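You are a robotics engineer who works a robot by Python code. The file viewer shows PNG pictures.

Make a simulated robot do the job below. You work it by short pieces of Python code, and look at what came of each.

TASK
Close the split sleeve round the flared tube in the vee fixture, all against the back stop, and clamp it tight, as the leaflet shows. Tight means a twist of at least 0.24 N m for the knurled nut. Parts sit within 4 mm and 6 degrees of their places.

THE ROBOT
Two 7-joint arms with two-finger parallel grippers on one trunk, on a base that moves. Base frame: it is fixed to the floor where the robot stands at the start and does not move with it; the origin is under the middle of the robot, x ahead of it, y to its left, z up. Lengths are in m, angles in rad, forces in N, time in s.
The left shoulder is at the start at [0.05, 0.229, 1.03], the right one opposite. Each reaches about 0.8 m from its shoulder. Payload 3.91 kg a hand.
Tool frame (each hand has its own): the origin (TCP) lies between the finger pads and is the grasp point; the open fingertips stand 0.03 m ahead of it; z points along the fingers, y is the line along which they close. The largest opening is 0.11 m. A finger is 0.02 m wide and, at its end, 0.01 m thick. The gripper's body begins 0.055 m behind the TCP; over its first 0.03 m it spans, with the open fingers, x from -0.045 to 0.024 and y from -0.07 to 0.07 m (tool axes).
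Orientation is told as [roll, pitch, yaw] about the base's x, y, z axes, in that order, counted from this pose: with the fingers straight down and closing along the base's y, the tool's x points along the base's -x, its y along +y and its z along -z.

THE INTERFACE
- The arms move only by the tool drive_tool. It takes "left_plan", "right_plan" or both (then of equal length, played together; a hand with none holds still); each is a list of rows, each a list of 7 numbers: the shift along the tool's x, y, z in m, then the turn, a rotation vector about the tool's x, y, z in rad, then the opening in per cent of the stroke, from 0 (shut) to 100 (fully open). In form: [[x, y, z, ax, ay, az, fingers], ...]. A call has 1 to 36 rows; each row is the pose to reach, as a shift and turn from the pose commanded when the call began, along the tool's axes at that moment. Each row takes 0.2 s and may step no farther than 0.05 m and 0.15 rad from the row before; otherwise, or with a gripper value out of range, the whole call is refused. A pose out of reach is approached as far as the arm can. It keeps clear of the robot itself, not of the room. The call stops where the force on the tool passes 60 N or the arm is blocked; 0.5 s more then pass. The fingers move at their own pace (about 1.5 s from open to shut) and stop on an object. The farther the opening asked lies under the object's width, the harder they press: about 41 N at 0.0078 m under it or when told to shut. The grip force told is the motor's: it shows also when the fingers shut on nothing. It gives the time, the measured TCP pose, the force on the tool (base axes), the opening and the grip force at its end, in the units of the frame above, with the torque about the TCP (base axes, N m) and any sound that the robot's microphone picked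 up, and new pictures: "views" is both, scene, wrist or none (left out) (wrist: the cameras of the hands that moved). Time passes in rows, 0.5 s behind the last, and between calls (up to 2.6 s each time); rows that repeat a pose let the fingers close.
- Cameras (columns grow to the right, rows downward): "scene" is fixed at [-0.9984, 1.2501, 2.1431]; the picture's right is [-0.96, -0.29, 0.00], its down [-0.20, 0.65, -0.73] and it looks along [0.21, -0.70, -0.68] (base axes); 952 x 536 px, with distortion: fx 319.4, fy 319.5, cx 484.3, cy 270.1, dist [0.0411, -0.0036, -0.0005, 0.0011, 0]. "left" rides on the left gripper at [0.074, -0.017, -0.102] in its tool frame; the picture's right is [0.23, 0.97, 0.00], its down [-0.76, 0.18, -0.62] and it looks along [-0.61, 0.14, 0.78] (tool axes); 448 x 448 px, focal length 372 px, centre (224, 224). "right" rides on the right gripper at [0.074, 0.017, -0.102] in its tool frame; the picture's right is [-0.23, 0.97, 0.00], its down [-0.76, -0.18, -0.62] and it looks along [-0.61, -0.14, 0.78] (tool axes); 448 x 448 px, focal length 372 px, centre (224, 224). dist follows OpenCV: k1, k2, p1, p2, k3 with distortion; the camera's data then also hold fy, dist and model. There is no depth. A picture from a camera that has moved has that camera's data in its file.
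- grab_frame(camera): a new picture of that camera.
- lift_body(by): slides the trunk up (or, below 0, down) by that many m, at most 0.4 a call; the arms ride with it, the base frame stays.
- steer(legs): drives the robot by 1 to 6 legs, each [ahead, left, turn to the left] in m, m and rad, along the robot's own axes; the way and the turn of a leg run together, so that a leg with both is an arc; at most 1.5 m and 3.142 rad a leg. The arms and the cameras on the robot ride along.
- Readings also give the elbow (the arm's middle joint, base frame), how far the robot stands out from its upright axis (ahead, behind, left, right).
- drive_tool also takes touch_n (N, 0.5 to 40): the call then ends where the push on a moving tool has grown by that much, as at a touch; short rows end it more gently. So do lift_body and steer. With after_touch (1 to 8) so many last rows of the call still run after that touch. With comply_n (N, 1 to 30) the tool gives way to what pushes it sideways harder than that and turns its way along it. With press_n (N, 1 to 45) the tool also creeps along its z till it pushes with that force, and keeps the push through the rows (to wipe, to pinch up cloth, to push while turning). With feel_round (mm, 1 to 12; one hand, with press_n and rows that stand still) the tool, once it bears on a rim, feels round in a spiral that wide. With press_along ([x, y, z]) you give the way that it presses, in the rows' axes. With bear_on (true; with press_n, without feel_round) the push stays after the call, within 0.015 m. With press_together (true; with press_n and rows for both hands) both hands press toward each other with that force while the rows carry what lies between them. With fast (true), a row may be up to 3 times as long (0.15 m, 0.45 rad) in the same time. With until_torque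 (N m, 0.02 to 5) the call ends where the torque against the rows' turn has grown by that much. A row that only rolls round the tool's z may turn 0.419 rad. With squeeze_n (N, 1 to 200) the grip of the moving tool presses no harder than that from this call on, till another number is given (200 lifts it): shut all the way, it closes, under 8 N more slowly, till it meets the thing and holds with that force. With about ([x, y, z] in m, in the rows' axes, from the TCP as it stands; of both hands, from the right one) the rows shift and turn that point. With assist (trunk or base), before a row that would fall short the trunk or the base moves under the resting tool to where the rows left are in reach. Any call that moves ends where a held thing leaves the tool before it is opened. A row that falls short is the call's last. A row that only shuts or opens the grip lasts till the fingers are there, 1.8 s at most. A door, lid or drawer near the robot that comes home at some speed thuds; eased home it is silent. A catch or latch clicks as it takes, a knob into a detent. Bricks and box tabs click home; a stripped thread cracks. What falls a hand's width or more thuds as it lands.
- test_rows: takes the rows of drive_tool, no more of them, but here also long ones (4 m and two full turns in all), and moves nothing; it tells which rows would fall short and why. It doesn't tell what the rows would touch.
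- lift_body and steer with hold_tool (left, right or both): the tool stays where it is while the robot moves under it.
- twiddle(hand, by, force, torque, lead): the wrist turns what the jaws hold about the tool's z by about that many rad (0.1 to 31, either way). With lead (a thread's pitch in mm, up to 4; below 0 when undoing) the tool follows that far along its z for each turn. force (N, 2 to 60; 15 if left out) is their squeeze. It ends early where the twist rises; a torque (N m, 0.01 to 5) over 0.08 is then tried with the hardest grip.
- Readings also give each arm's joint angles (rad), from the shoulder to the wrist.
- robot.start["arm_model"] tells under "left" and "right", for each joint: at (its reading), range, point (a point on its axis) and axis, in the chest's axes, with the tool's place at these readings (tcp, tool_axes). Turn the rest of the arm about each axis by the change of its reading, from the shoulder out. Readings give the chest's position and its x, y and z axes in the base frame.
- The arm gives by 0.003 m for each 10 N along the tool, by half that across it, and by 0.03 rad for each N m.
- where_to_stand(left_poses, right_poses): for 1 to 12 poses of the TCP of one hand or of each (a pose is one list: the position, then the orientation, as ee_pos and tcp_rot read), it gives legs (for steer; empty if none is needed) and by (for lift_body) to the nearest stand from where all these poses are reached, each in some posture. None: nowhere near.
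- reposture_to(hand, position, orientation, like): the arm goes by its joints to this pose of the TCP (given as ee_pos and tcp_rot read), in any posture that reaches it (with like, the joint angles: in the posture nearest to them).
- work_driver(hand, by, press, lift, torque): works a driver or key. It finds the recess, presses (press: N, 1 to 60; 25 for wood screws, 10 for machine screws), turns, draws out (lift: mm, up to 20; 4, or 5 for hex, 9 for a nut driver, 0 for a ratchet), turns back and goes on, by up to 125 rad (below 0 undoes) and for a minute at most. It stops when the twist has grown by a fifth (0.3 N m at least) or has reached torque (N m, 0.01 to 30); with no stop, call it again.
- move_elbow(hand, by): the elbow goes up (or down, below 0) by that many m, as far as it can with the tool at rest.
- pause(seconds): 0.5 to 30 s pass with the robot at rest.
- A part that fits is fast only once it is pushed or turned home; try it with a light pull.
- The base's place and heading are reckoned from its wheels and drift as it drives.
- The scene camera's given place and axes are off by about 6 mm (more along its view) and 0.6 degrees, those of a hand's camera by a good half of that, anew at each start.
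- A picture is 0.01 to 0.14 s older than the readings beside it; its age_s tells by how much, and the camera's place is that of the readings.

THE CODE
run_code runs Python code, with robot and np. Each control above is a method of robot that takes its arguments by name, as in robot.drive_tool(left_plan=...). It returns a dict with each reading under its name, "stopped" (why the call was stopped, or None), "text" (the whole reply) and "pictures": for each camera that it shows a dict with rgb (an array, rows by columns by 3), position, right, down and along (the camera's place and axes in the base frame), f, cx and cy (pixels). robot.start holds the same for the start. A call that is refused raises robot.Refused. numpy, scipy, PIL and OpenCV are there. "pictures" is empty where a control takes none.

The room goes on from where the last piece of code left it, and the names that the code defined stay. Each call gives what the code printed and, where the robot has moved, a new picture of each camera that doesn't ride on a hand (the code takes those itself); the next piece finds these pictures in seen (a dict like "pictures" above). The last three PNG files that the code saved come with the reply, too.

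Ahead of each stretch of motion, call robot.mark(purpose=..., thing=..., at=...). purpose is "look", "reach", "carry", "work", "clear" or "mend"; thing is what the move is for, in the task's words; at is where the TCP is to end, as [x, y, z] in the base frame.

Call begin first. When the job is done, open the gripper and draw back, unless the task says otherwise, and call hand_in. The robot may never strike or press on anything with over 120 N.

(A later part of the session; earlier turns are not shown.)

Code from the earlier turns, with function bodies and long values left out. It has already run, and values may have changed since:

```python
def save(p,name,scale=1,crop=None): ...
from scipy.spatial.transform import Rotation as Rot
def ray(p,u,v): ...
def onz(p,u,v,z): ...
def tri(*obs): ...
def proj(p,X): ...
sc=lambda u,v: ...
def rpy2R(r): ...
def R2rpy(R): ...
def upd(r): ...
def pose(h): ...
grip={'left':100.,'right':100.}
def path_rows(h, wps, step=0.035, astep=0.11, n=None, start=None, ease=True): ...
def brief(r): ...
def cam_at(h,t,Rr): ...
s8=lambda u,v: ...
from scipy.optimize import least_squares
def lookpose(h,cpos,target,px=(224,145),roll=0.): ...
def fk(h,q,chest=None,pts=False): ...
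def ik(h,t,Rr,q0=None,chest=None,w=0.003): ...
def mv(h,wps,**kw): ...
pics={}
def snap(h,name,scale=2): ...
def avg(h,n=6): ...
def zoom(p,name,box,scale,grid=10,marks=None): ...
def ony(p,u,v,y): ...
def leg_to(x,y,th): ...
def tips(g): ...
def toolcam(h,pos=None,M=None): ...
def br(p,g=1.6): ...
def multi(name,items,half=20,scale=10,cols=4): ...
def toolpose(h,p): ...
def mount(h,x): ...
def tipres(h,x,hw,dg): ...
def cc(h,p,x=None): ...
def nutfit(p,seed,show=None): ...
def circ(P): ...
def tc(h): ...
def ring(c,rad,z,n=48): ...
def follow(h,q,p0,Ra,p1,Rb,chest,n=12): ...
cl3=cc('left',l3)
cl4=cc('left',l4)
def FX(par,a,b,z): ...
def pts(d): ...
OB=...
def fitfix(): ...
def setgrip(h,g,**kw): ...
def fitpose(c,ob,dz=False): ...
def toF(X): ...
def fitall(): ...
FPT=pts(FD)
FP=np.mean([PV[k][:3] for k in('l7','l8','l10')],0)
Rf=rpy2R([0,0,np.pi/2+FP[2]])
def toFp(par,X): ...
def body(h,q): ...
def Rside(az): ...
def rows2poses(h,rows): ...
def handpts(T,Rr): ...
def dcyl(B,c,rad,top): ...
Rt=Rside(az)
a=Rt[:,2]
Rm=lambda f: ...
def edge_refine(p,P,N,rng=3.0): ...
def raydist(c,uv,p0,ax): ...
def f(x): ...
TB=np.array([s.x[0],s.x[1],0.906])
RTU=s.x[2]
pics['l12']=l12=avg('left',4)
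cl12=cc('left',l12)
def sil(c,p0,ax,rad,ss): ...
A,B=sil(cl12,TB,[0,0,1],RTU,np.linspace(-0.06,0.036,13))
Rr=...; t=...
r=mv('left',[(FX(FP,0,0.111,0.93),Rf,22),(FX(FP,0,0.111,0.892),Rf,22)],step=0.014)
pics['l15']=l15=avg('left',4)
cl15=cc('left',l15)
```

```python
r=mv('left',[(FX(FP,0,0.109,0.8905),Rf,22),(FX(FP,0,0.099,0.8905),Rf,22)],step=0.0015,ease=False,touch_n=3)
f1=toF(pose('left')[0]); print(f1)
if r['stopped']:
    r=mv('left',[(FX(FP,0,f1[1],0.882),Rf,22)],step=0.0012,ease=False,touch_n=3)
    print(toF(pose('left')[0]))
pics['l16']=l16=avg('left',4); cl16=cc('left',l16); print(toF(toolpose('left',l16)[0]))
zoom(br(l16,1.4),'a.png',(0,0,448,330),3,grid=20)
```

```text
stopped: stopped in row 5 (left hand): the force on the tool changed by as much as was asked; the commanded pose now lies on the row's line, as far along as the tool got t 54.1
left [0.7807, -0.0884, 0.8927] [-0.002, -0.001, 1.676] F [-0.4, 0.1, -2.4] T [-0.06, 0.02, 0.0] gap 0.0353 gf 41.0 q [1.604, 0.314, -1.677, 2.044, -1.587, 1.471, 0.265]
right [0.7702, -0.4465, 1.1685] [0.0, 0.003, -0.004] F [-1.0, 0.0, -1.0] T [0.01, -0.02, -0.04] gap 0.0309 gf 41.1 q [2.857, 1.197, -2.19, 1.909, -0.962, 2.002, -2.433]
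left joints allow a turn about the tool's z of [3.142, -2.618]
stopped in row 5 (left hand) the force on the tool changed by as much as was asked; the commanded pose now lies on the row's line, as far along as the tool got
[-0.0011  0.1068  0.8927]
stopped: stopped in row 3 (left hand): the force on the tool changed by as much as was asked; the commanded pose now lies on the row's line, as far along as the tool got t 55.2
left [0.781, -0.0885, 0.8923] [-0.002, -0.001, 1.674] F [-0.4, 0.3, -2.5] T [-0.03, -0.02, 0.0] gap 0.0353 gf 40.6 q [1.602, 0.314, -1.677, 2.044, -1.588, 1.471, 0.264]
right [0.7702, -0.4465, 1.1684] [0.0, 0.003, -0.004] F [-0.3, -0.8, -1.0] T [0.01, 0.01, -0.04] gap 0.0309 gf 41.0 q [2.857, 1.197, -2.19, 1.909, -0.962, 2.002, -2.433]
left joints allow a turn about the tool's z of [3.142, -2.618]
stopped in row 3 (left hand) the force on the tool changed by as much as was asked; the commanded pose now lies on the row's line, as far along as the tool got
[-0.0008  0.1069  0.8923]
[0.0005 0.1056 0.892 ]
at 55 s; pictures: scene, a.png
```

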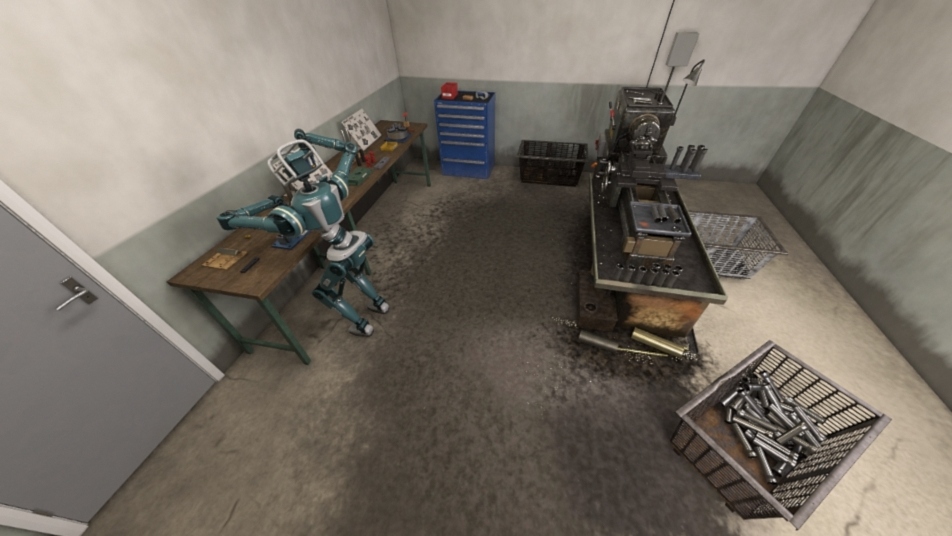

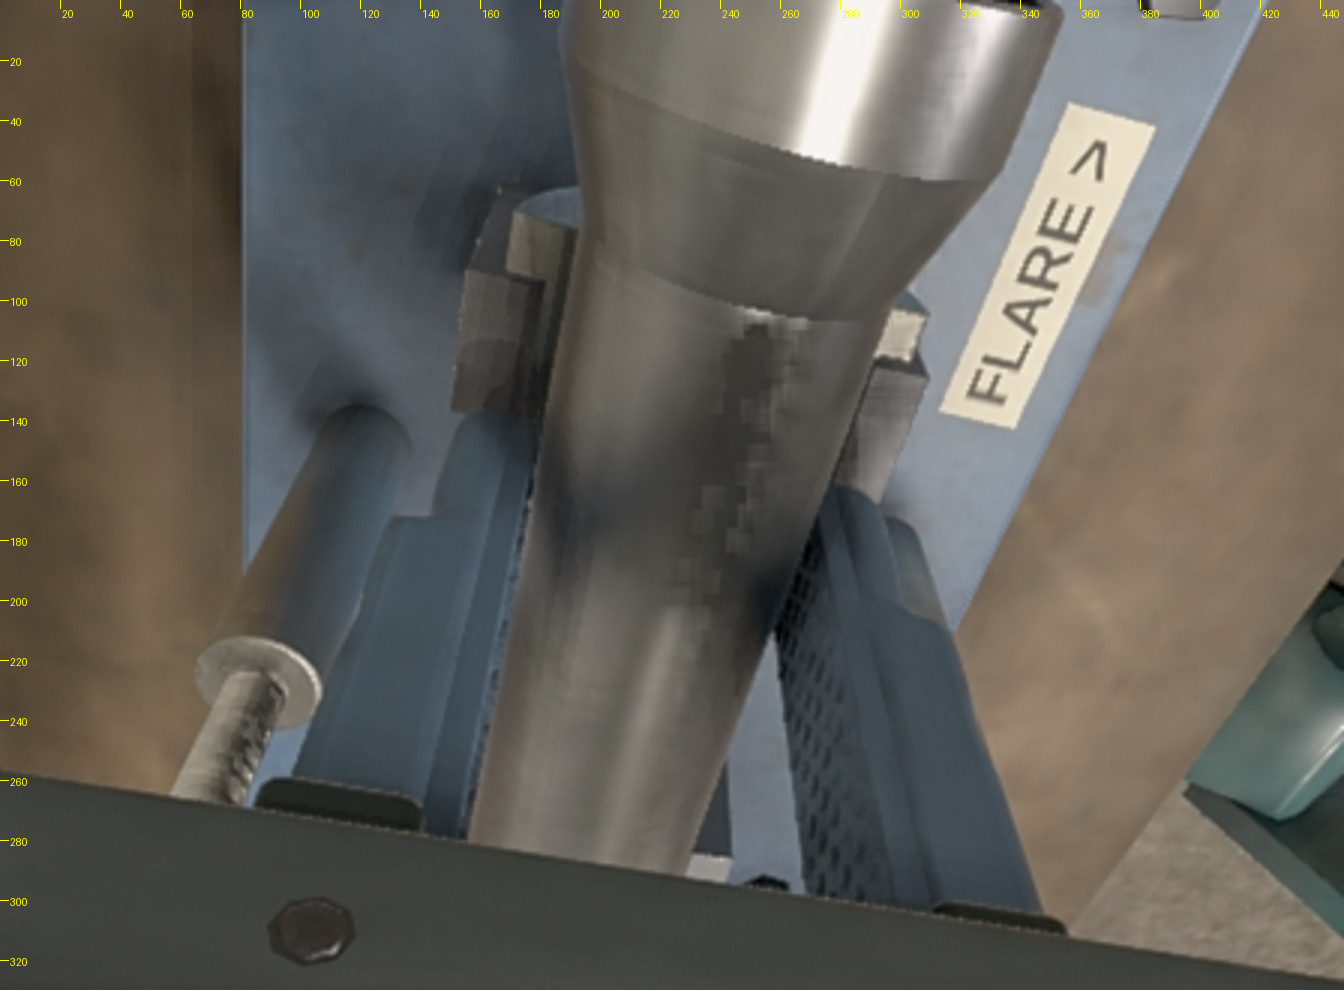

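```python
b16=br(l16,1.6)
multi('a.png',[(b16,(178,82)),(b16,(298,112)),(b16,(170,140)),(b16,(285,165)),(b16,(236,280)),(b16,(95,225))],half=24,scale=10,cols=3)
T_=tc('left')
for zt in(0.030,0.032,0.034,0.036):
    P=np.array([onz(T_,u,v,zt) for u,v in[(170.5,70.5),(309.3,104.7),(168.3,89.5),(303,121.5)]]); print(zt,P[:,:2].ravel(),P[1,1]-P[0,1],(P[1,1]+P[0,1])/2)
Le=edge_refine(l16,np.linspace([190,100],[157,272],14),[[1,0.2]]*14); Re=edge_refine(l16,np.r_[np.linspace([294,108],[278,155],5),np.linspace([256,215],[230,283],6)],[[1,0.3]]*11)
def f(x): return np.array([raydist(T_,uv,np.array([0,x[0],x[1]]),[1,x[2],x[3]])-0.0177 for uv in np.r_[Le,Re]])*1000
s=least_squares(f,[0,0.025,0,0],loss='soft_l1',f_scale=0.2); print(s.x,np.round(s.fun,1))
print(fitpose(cl16,dict(wF=(86,227),v2rF=(155.3,89.5),v2lF=(150.3,136),v2rN=(309.7,125.3),v1rN=(244,286)),True))
```

```text
0.03 [ 0.0349 -0.0256  0.0347  0.0255  0.0282 -0.0254  0.0281  0.0256] 0.05110972244027369 -4.212185616483087e-05
0.032 [ 0.0343 -0.0257  0.0341  0.0261  0.0275 -0.0256  0.0274  0.0262] 0.051875180942690315 0.00020261577639617626
0.034 [ 0.0336 -0.0259  0.0335  0.0268  0.0268 -0.0257  0.0267  0.0269] 0.052640639445106954 0.0004473534089571903
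0.036 [ 0.033  -0.026   0.0328  0.0274  0.0261 -0.0258  0.0259  0.0275] 0.05340609794752359 0.0006920910415181974
[ 0.      0.0209  0.0012 -0.012 ] [ 0.   0.1  0.1  0.   0.  -0.  -0.2 -0.3  0.6 -0.8 -0.8  1.  -0.   0.1
 -0.1  0.3 -0.   0.1  0.  -0.2 -0.2 -0.2  0.9  0.1 -0. ]
(array([0.7712, 0.0192, 0.1005, 0.0019]), array([ 0.4,  0.1,  0.5, -0.7, -0.6,  0.4, -0.3,  0. , -0. ,  0.3,  0. ]))
at 55 s; pictures: a.png
```

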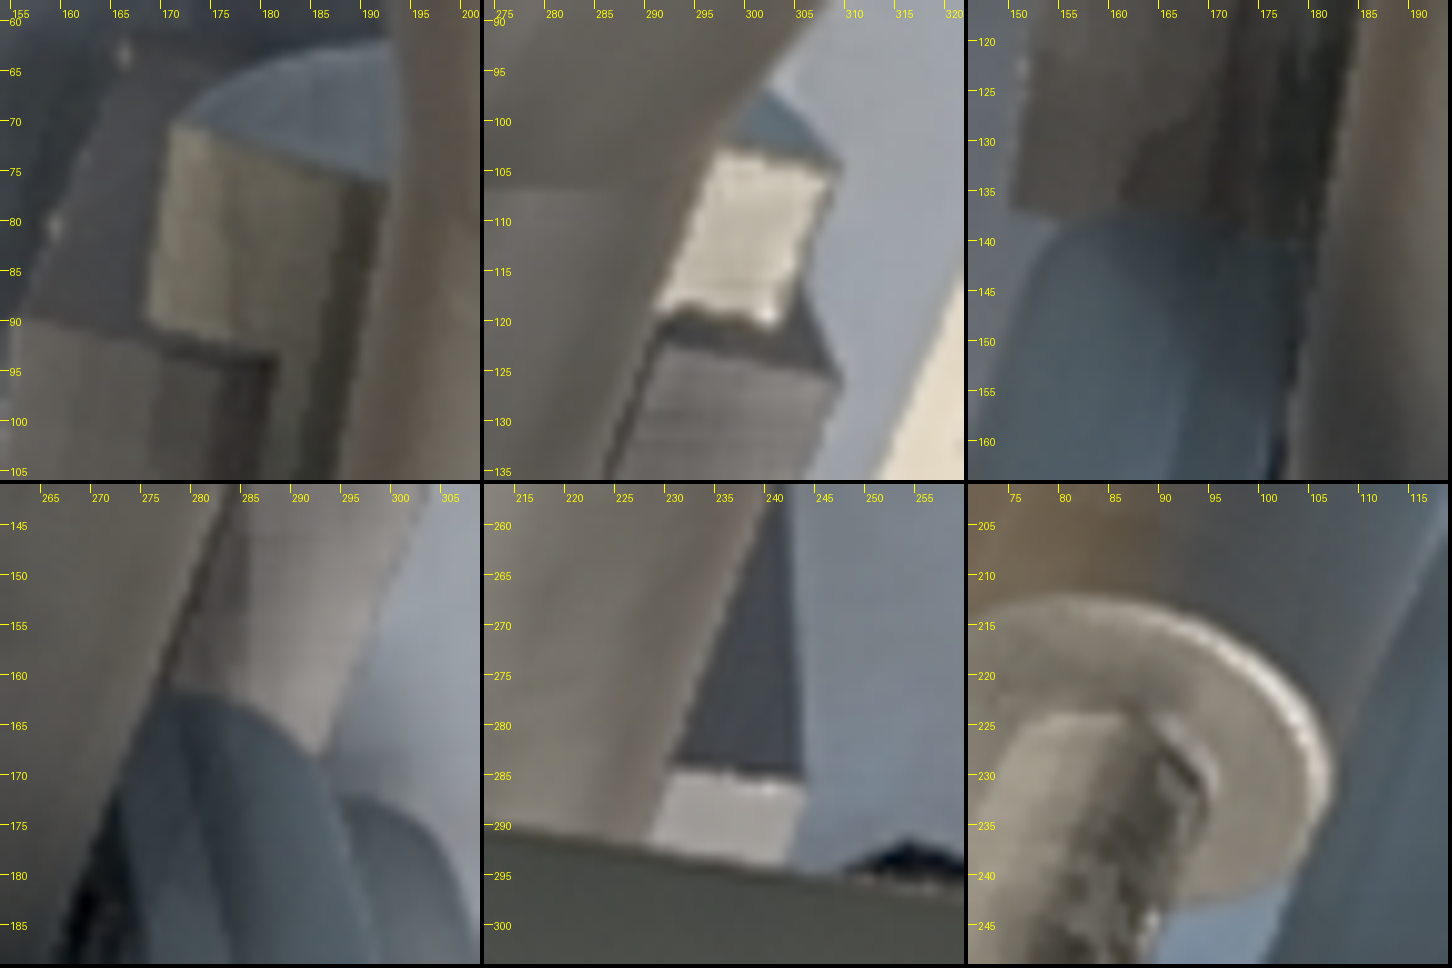

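```python
robot.mark(purpose='clear',thing='flared tube',at=FX(FP,0,0.10,1.0).tolist())
rows=[[0,0,0,0,0,0,36.],[0,0,0,0,0,0,36.]]
grip['left']=36.
rows+=path_rows('left',[(FX(FP,0.0,0.107,0.91),Rf,42),(FX(FP,0.0,0.107,0.95),Rf,50),(FX(FP,0.0,0.10,1.0),Rf,70)],step=0.022)
r=upd(robot.drive_tool(left_plan=rows)); grip['left']=70.; brief(r)
pics['l17']=l17=avg('left',4); cl17=cc('left',l17)
zoom(br(l17,1.3),'a.png',(100,0,340,240),6,grid=10,marks=proj(cl17,np.array([FX(FP,*v) for k,v in FPT.items()])))
```

```text
stopped: None t 57.3
left [0.7802, -0.0811, 1.0006] [0.002, 0.006, 1.667] F [-0.2, 0.9, -0.1] T [0.01, 0.0, 0.0] gap 0.0771 gf 0.0 q [1.775, 0.349, -1.471, 2.028, -1.323, 1.63, 0.225]
right [0.77, -0.4466, 1.1685] [0.0, 0.003, -0.004] F [-0.3, -0.3, -1.1] T [-0.02, -0.03, 0.01] gap 0.0309 gf 41.3 q [2.857, 1.197, -2.19, 1.909, -0.962, 2.002, -2.433]
left joints allow a turn about the tool's z of [3.142, -3.84]
at 57 s; pictures: scene, a.png
```

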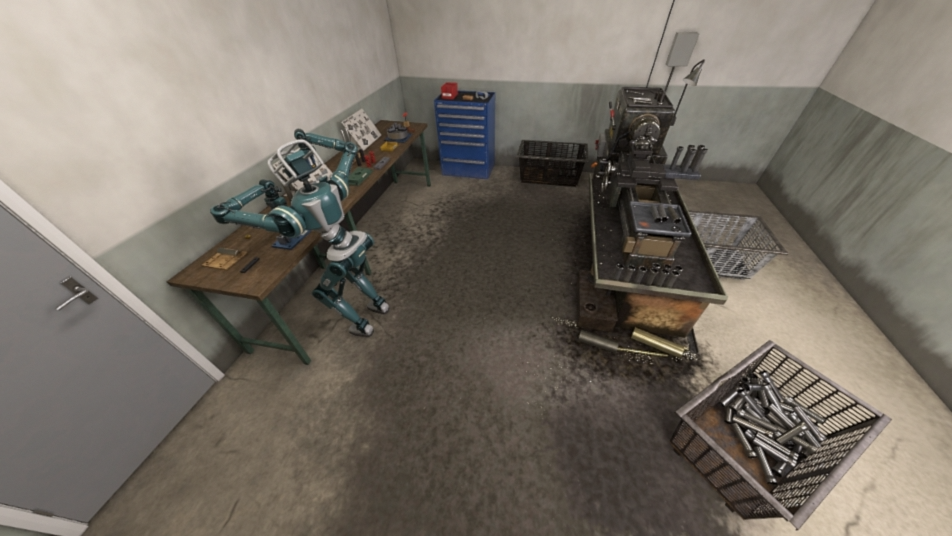

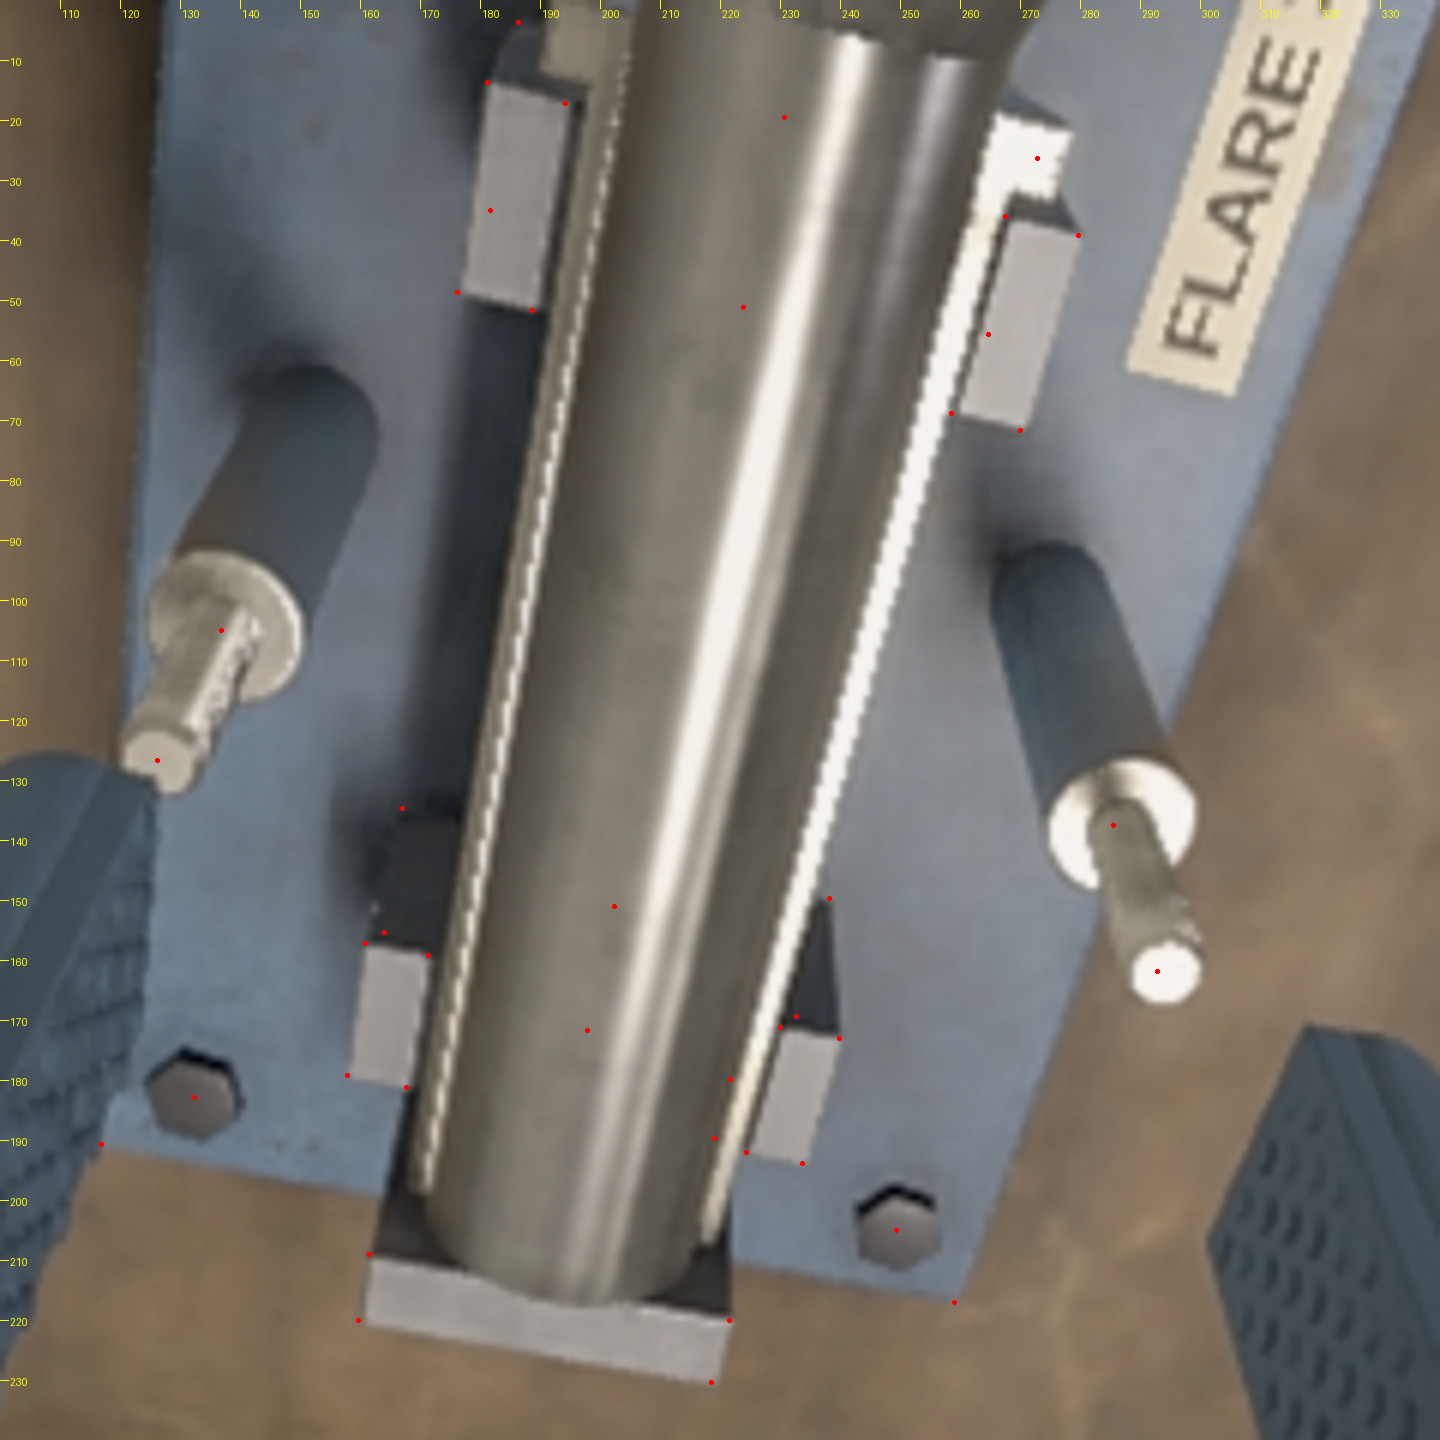

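```python
OB['l17']=dict(tF=(126.3,126.7),tN=(294.3,162),wF=(137.3,104.4),wN=(287,137.3),pNL=(259.8,217),bNL=(249.6,205.3),bFL=(132.3,183),sFi=(161.7,209.3),sFo=(160.3,220.5),sNi=(222,219.6),sNo=(219.2,230.5),v1rF=(161,157.5),v1lF=(158.5,179.6),v1rN=(240,172.6),v1lN=(234.2,193.8),v2rF=(181.3,13.5),v2lF=(176.8,48.6),v2rN=(280.2,39),v2lN=(270.8,71.3))
x17,res=fitpose(cl17,OB['l17'],True); print(x17,res.std())
def arc(par,b,rad,zc,a0=0,a1=np.pi,n=15,ac=0): return np.array([FX(par,ac+rad*np.cos(k),b,zc+rad*np.sin(k))+[0,0,par[3]] for k in np.linspace(a0,a1,n)])
zc=0.859
m=np.r_[proj(cl17,arc(x17,0,0.0178,zc)),proj(cl17,arc(x17,0,0.0212,zc,n=2)),proj(cl17,arc(x17,0.004,0.0178,zc))]
zoom(br(l17,1.3),'b.png',(150,170,240,235),12,grid=5,marks=m)
for z in(0.857,0.859,0.861): print([toFp(x17,onz(cl17,u,v,z)) for u,v in[(168.3,198.7),(219.5,207.3),(190,12),(275.8,33.3)]])
UP=np.array([1.02,0.183,0]); Ru=rpy2R([0,0,0.0877])
robot.mark(purpose='reach',thing='upper sleeve half',at=[1.04,0.187,0.84])
wps=[([0.88,0.07,1.02],rpy2R([0,0,0.85]),66),([0.99,0.182,0.955],Ru,62)]
print(robot.test_rows(left_plan=path_rows('left',wps))['text'])
r=mv('left',wps)
pics['l18']=l18=avg('left',4); cl18=cc('left',l18)
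zoom(br(l18,1.3),'a.png',(110,0,350,260),5,grid=10)
```

```text
[0.7708 0.0174 0.1014 0.0007] 0.2848116671294741
[array([ 0.0206, -0.0004,  0.8563]), array([-0.0214,  0.0005,  0.8563]), array([0.026 , 0.1337, 0.8563]), array([-0.0264,  0.1342,  0.8563])]
[array([0.0205, 0.001 , 0.8583]), array([-0.0211,  0.0019,  0.8583]), array([0.0259, 0.134 , 0.8583]), array([-0.0261,  0.1345,  0.8583])]
[array([0.0205, 0.0024, 0.8603]), array([-0.0208,  0.0033,  0.8603]), array([0.0258, 0.1343, 0.8603]), array([-0.0258,  0.1348,  0.8603])]
every row is in reach
stopped: None t 60.9
left [0.9903, 0.1842, 0.9522] [0.003, 0.004, 0.091] F [0.3, 0.4, 0.0] T [0.02, -0.01, 0.03] gap 0.0682 gf 0.1 q [1.581, 0.806, -1.457, 1.433, -1.581, 1.698, -2.423]
right [0.77, -0.4466, 1.1685] [0.0, 0.003, -0.004] F [0.2, -0.6, -0.8] T [0.02, -0.01, 0.01] gap 0.0309 gf 41.1 q [2.859, 1.19, -2.187, 1.901, -0.958, 2.005, -2.436]
left joints allow a turn about the tool's z of [0.524, -5.411]
at 61 s; pictures: scene, b.png, a.png
```

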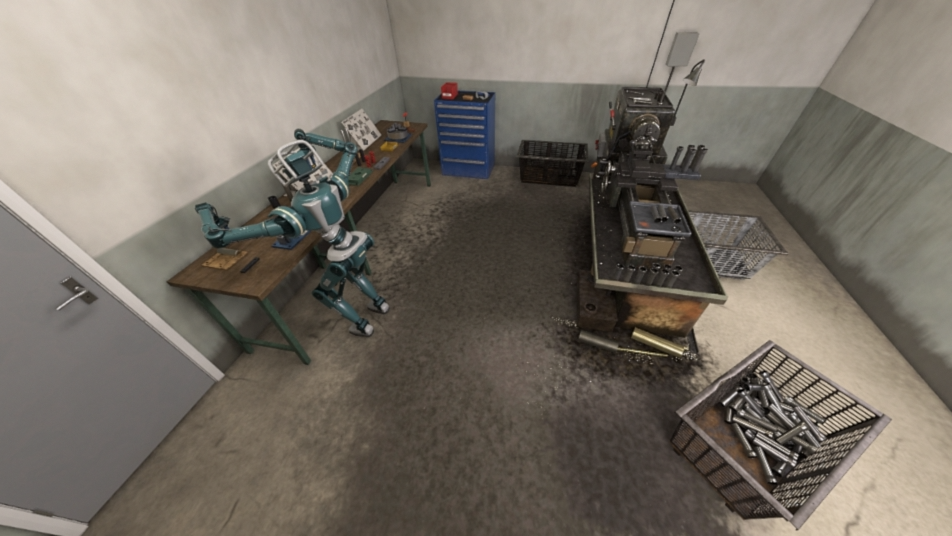

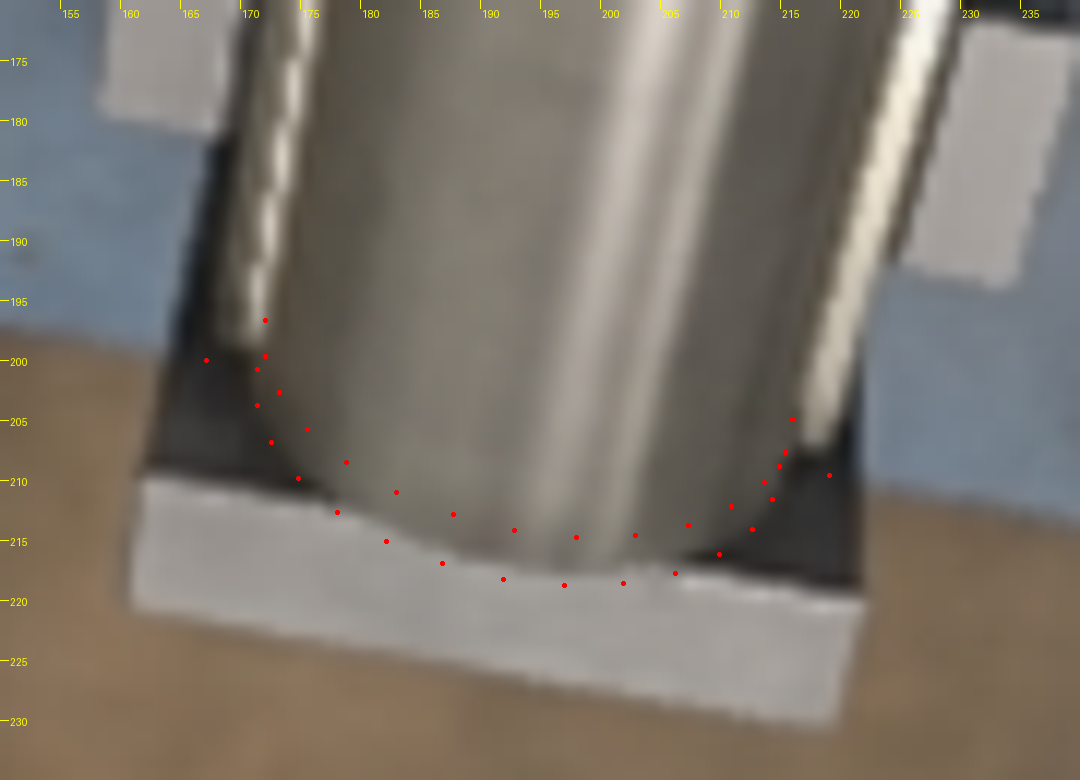

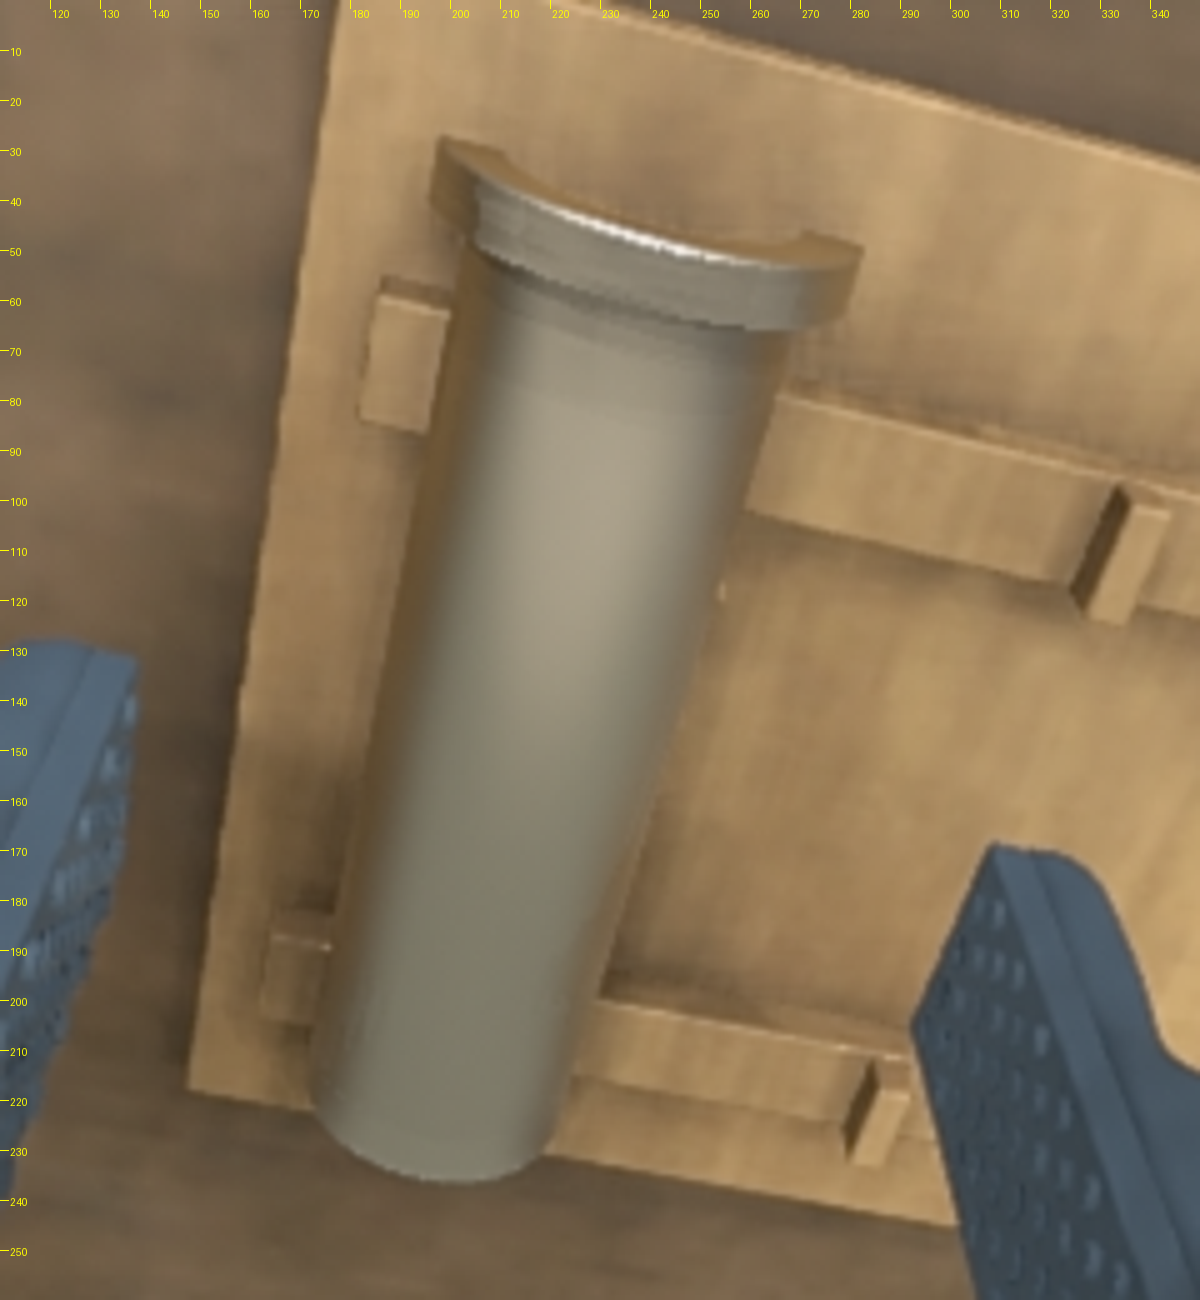

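```python
for z in(0.812,0.815,0.818):
    P=np.array([onz(cl18,u,v,z) for u,v in[(198,27),(282.7,49.3)]]); print(z,P,np.linalg.norm(P[0]-P[1]))
print(tri((cl3,324.5,92.5),(cl18,198,27)),tri((cl3,368.7,100),(cl4,135.5,4.3),(cl18,282.7,49.3)))
Ee=edge_refine(l18,np.array([(178,227.5),(185,232.5),(193,235.5),(201,236.5),(209,235.5),(216,232)]),[[-.7,.7],[-.5,.9],[-.2,1],[0,1],[.3,1],[.6,.8]],2)
def upmodel(x,s,rad,angs):
    e=np.array([np.cos(x[2]),np.sin(x[2]),0]); n=np.array([-e[1],e[0],0])
    return np.array([np.array([x[0],x[1],x[3]])+s*e+rad*(np.cos(k)*n+np.sin(k)*np.array([0,0,1])) for k in angs])
from scipy.spatial import cKDTree
def f(x):
    c=proj(cl18,upmodel(x,-x[4],0.026,[np.pi,0]))-np.array([(198,27),(282.7,49.3)])
    cur=proj(cl18,upmodel(x,0,0.0212,np.linspace(0,np.pi,800)))
    return np.r_[c.ravel(),cKDTree(cur).query(Ee)[0],(x[4]-0.1405)/0.001,(x[3]-0.8145)/0.001]
s=least_squares(f,[1.097,0.192,0.09,0.8145,0.14],x_scale=[.001,.001,.01,.001,.001],diff_step=1e-4); print(s.x,np.round(s.fun,1)); xu=s.x
```

```text
0.812 [[0.9637 0.1614 0.812 ]
 [0.9592 0.2138 0.812 ]] 0.05262104853914686
0.815 [[0.9631 0.1613 0.815 ]
 [0.9586 0.2131 0.815 ]] 0.051973946778990546
0.818 [[0.9625 0.1613 0.818 ]
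 [0.9581 0.2125 0.818 ]] 0.05132684501883424
(array([0.9647, 0.1615, 0.8038]), [0.0006050377089655904, 0.0006050377089651921]) (array([0.958 , 0.2121, 0.8136]), [0.0007921403146692977, 0.0009404400578129162, 0.0015175878044477226])
[1.1003 0.199  0.084  0.8141 0.1398] [ 0.2 -0.3 -0.1 -0.1  0.2  0.1  0.   0.3  0.   0.3 -0.7 -0.4]
at 61 s; pictures: none, as the robot has not moved
```

```python
Ru=rpy2R([0,0,xu[2]]); e=np.array([np.cos(xu[2]),np.sin(xu[2]),0]); g=np.array([xu[0],xu[1],0])-0.055*e
r=mv('left',[([g[0]-0.004,g[1],0.895],Ru,60),([g[0],g[1],0.8435],Ru,56)],step=0.017)
pics['l19']=l19=avg('left',4); cl19=cc('left',l19); print(g,toolpose('left',l19)[0])
zoom(br(l19,1.3),'a.png',(60,0,400,320),4,grid=20,marks=np.r_[proj(cl19,upmodel(xu,0,0.0212,np.linspace(0,np.pi,13))),np.concatenate([proj(cl19,upmodel(xu,-s_,0.0212,[0,np.pi])) for s_ in np.arange(0.01,0.13,0.015)])])
```

```text
stopped: None t 62.9
left [1.047, 0.193, 0.8441] [-0.002, 0.004, 0.088] F [0.8, -0.8, 0.7] T [-0.01, -0.01, 0.0] gap 0.0612 gf 0.1 q [1.421, 0.634, -1.525, 1.065, -1.655, 1.477, -2.62]
right [0.7701, -0.4465, 1.1685] [0.0, 0.003, -0.004] F [-0.1, -0.5, -0.7] T [-0.03, 0.0, -0.01] gap 0.0309 gf 40.4 q [2.857, 1.196, -2.19, 1.908, -0.962, 2.002, -2.435]
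left joints allow a turn about the tool's z of [0.349, -5.585]
[1.0455 0.1944 0.    ] [1.0472 0.1929 0.8434]
at 63 s; pictures: scene, a.png
```

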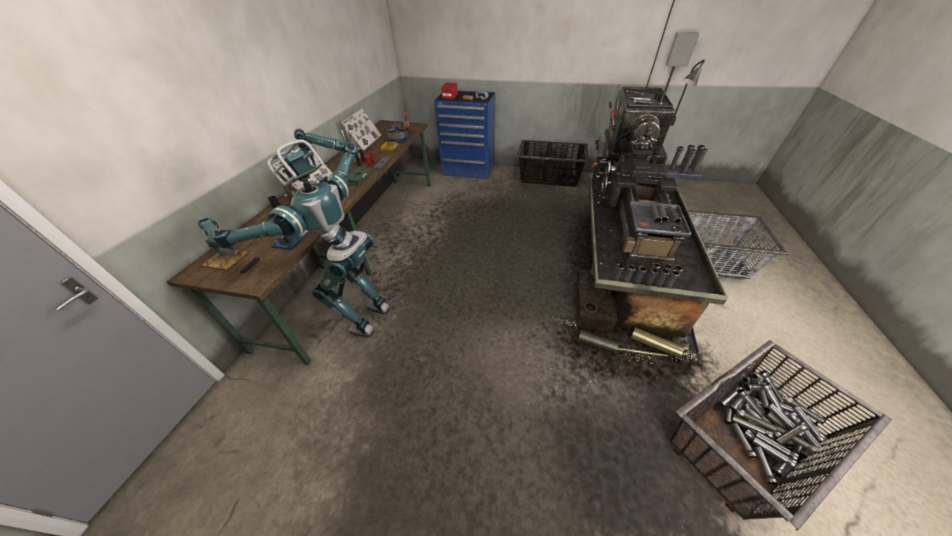

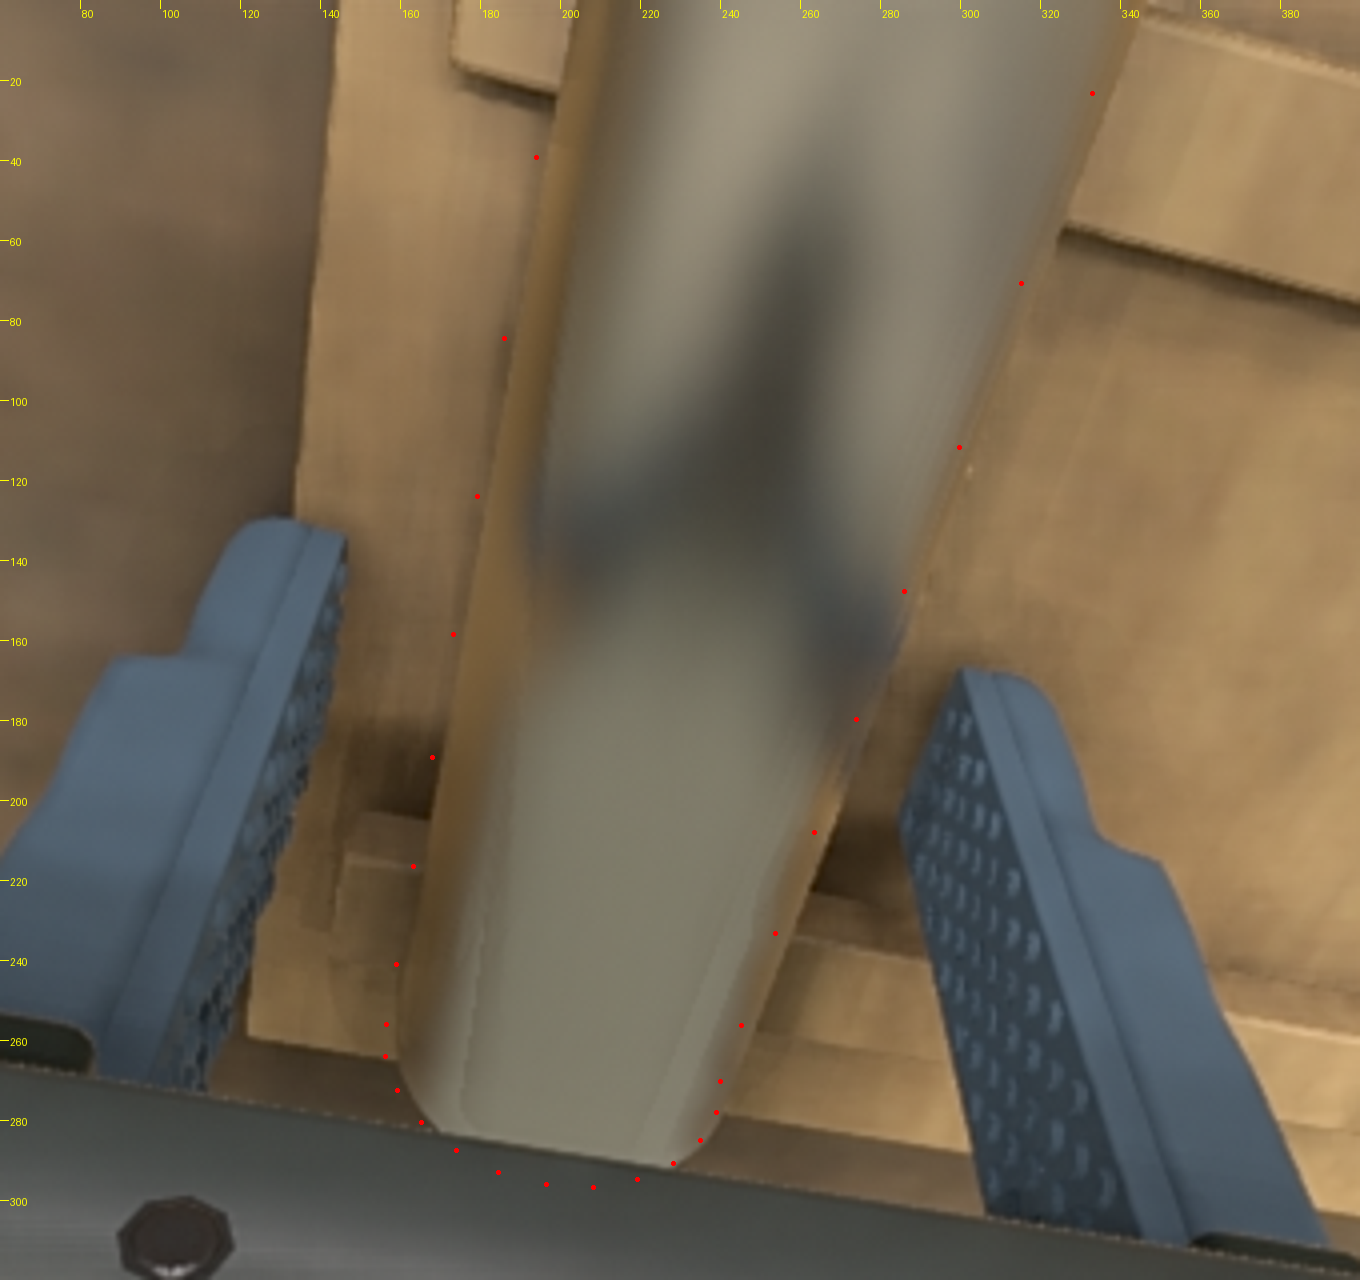

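```python
t,Rr=pose('left')
rows=path_rows('left',[(t+[-0.0005,0.0026,-0.0012],Ru,48)],n=1); rows+=[rows[-1][:6]+[28.]]
r=upd(robot.drive_tool(left_plan=rows)); grip['left']=28.; brief(r)
pics['l20']=l20=avg('left',4); save(br(l20,1.3),'b.png',2)
if 0.038<r['left_finger_gap']<0.046:
    robot.mark(purpose='carry',thing='upper sleeve half',at=FX(FP,0,0.054,0.889).tolist())
    t,Rr=pose('left')
    wps=[(t+[0,0,0.05],Ru,28),([0.96,0.14,0.985],rpy2R([0,0,0.5]),28),([0.81,-0.01,0.99],rpy2R([0,0,1.45]),28),(FX(FP,0,0.060,0.965),Rf,28)]
    tr=robot.test_rows(left_plan=path_rows('left',wps))['text']; print(tr)
    r=mv('left',wps)
    pics['l21']=l21=avg('left',4); cl21=cc('left',l21)
    zoom(br(l21,1.3),'a.png',(0,0,448,330),3,grid=20,marks=proj(cl21,np.array([FX(FP,*v) for k,v in FPT.items()])))
```

```text
stopped: None t 63.6
left [1.0446, 0.194, 0.8426] [0.0, -0.008, 0.076] F [-0.6, -0.6, 1.2] T [0.0, 0.0, 0.02] gap 0.0408 gf 39.6 q [1.417, 0.646, -1.525, 1.082, -1.662, 1.466, -2.625]
right [0.77, -0.4466, 1.1685] [0.0, 0.003, -0.004] F [0.9, -1.2, 0.0] T [0.01, 0.01, 0.0] gap 0.0309 gf 40.8 q [2.857, 1.196, -2.19, 1.908, -0.962, 2.002, -2.435]
left joints allow a turn about the tool's z of [0.349, -5.585]
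every row is in reach
stopped: None t 67.3
left [0.7802, -0.0411, 0.9661] [0.01, -0.006, 1.676] F [0.7, -0.2, -3.1] T [0.07, -0.02, 0.0] gap 0.0408 gf 39.7 q [1.693, 0.475, -1.484, 2.133, -1.393, 1.639, 0.204]
right [0.7702, -0.4463, 1.1686] [0.0, 0.003, -0.004] F [-0.3, 0.2, -1.2] T [-0.03, -0.01, -0.01] gap 0.0309 gf 40.9 q [2.861, 1.187, -2.185, 1.894, -0.955, 2.009, -2.436]
left joints allow a turn about the tool's z of [3.142, -2.793]
at 67 s; pictures: scene, b.png, a.png
```

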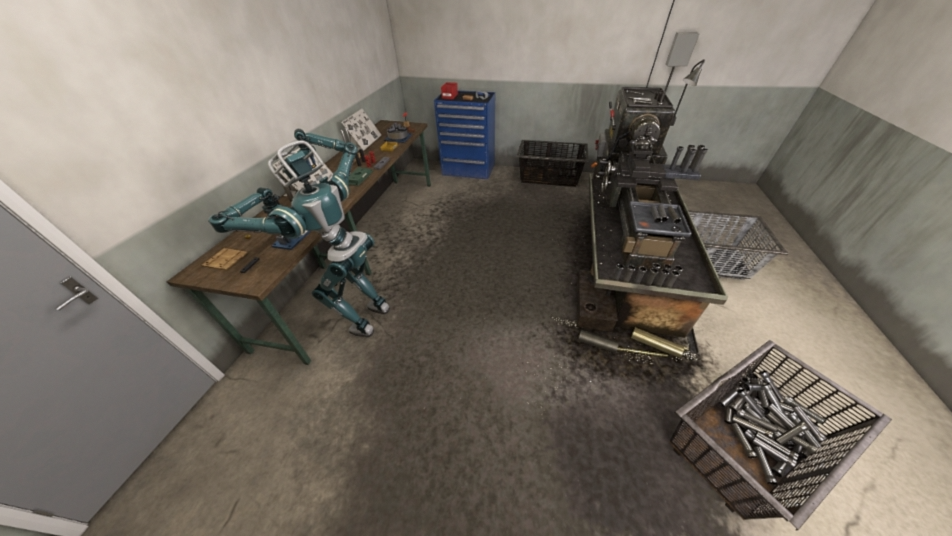

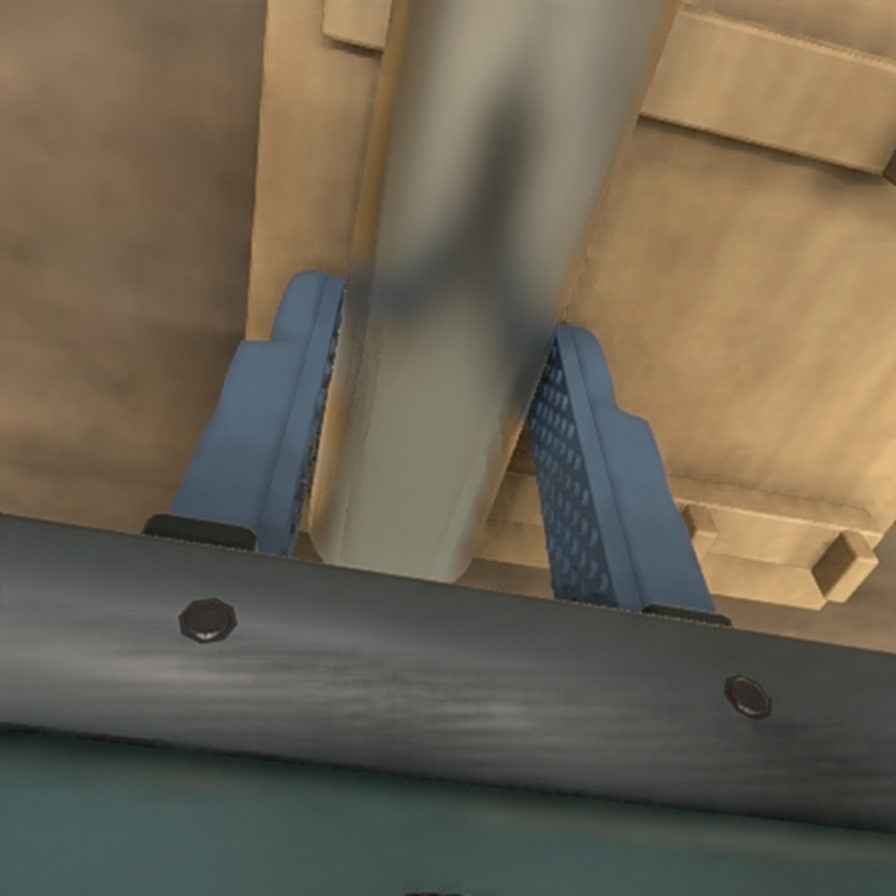

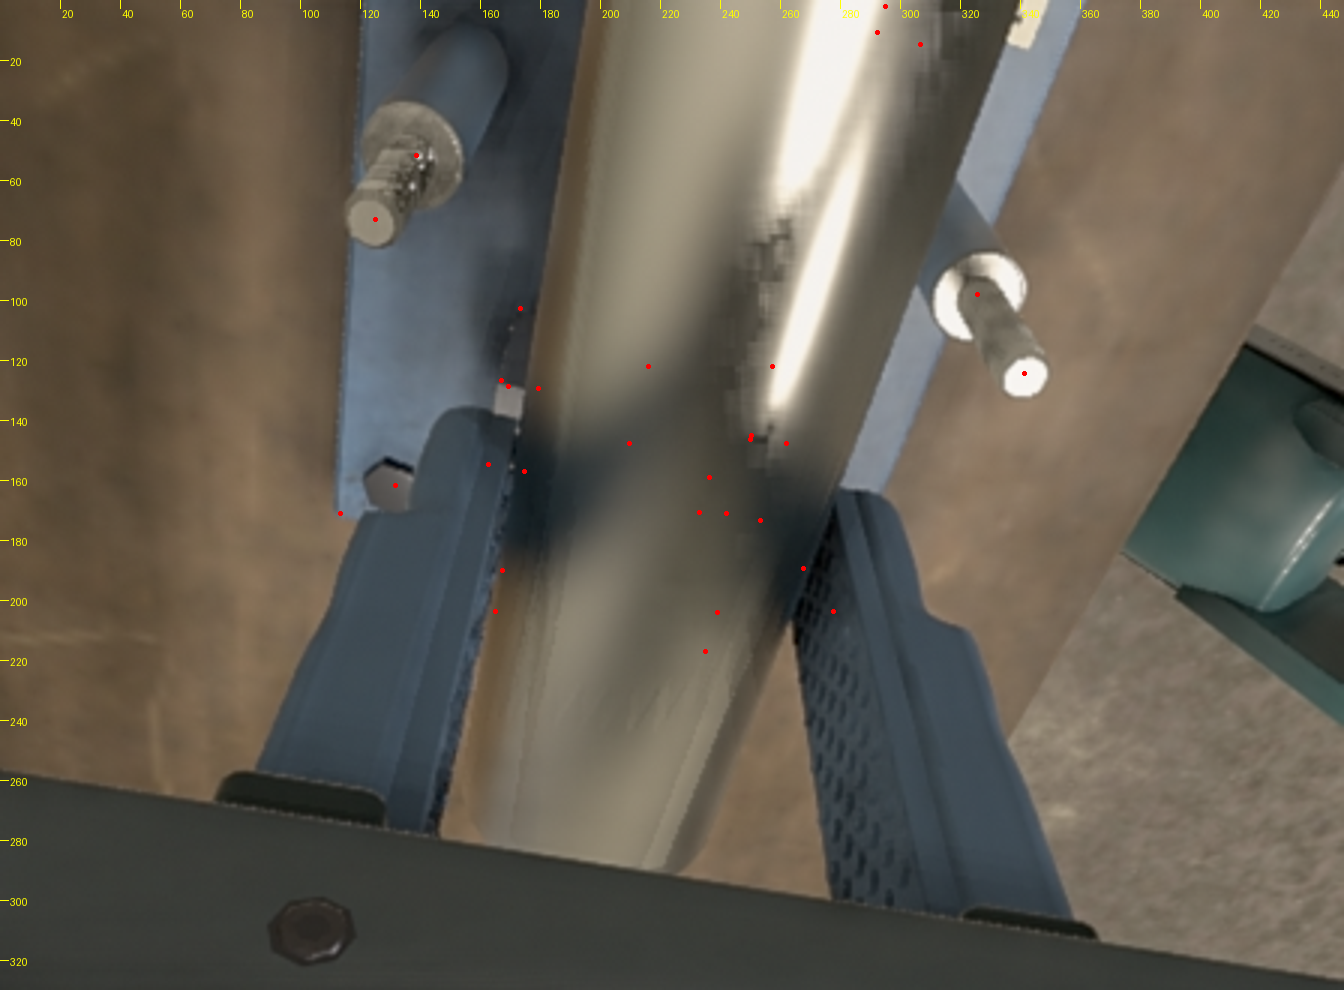

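```python
r=mv('left',[(FX(FP,0.0003,0.060,0.93),Rf,28),(FX(FP,0.0003,0.0595,0.897),Rf,28)],step=0.012)
print(toF(pose('left')[0]))
pics['l22']=l22=avg('left',4); cl22=cc('left',l22); print(toF(toolpose('left',l22)[0]))
zoom(br(l22,1.4),'a.png',(0,0,448,330),3,grid=20,marks=proj(cl22,np.array([FX(FP,*v) for k,v in FPT.items()])))
def studs(p,c):
    out={}
    for k in('tF','tN','wF','wN'): out[k]=proj(c,FX(FP,*FPT[k]))[0]
    return out
st=studs(l22,cl22); multi('b.png',[(br(l22,1.3),v,[v]) for v in st.values()],half=32,scale=6)
```

```text
stopped: None t 68.9
left [0.7767, -0.042, 0.8967] [-0.003, 0.005, 1.665] F [0.6, 0.5, -1.7] T [0.06, -0.03, 0.01] gap 0.0408 gf 39.8 q [1.564, 0.487, -1.602, 2.18, -1.6, 1.541, 0.22]
right [0.7702, -0.4465, 1.1685] [0.0, 0.003, -0.004] F [0.0, -0.3, 0.1] T [0.0, 0.0, 0.0] gap 0.0309 gf 41.2 q [2.861, 1.187, -2.185, 1.894, -0.955, 2.009, -2.436]
left joints allow a turn about the tool's z of [3.142, -2.793]
[-0.0004  0.0602  0.8967]
[-0.0002  0.0591  0.8968]
at 69 s; pictures: scene, a.png, b.png
```

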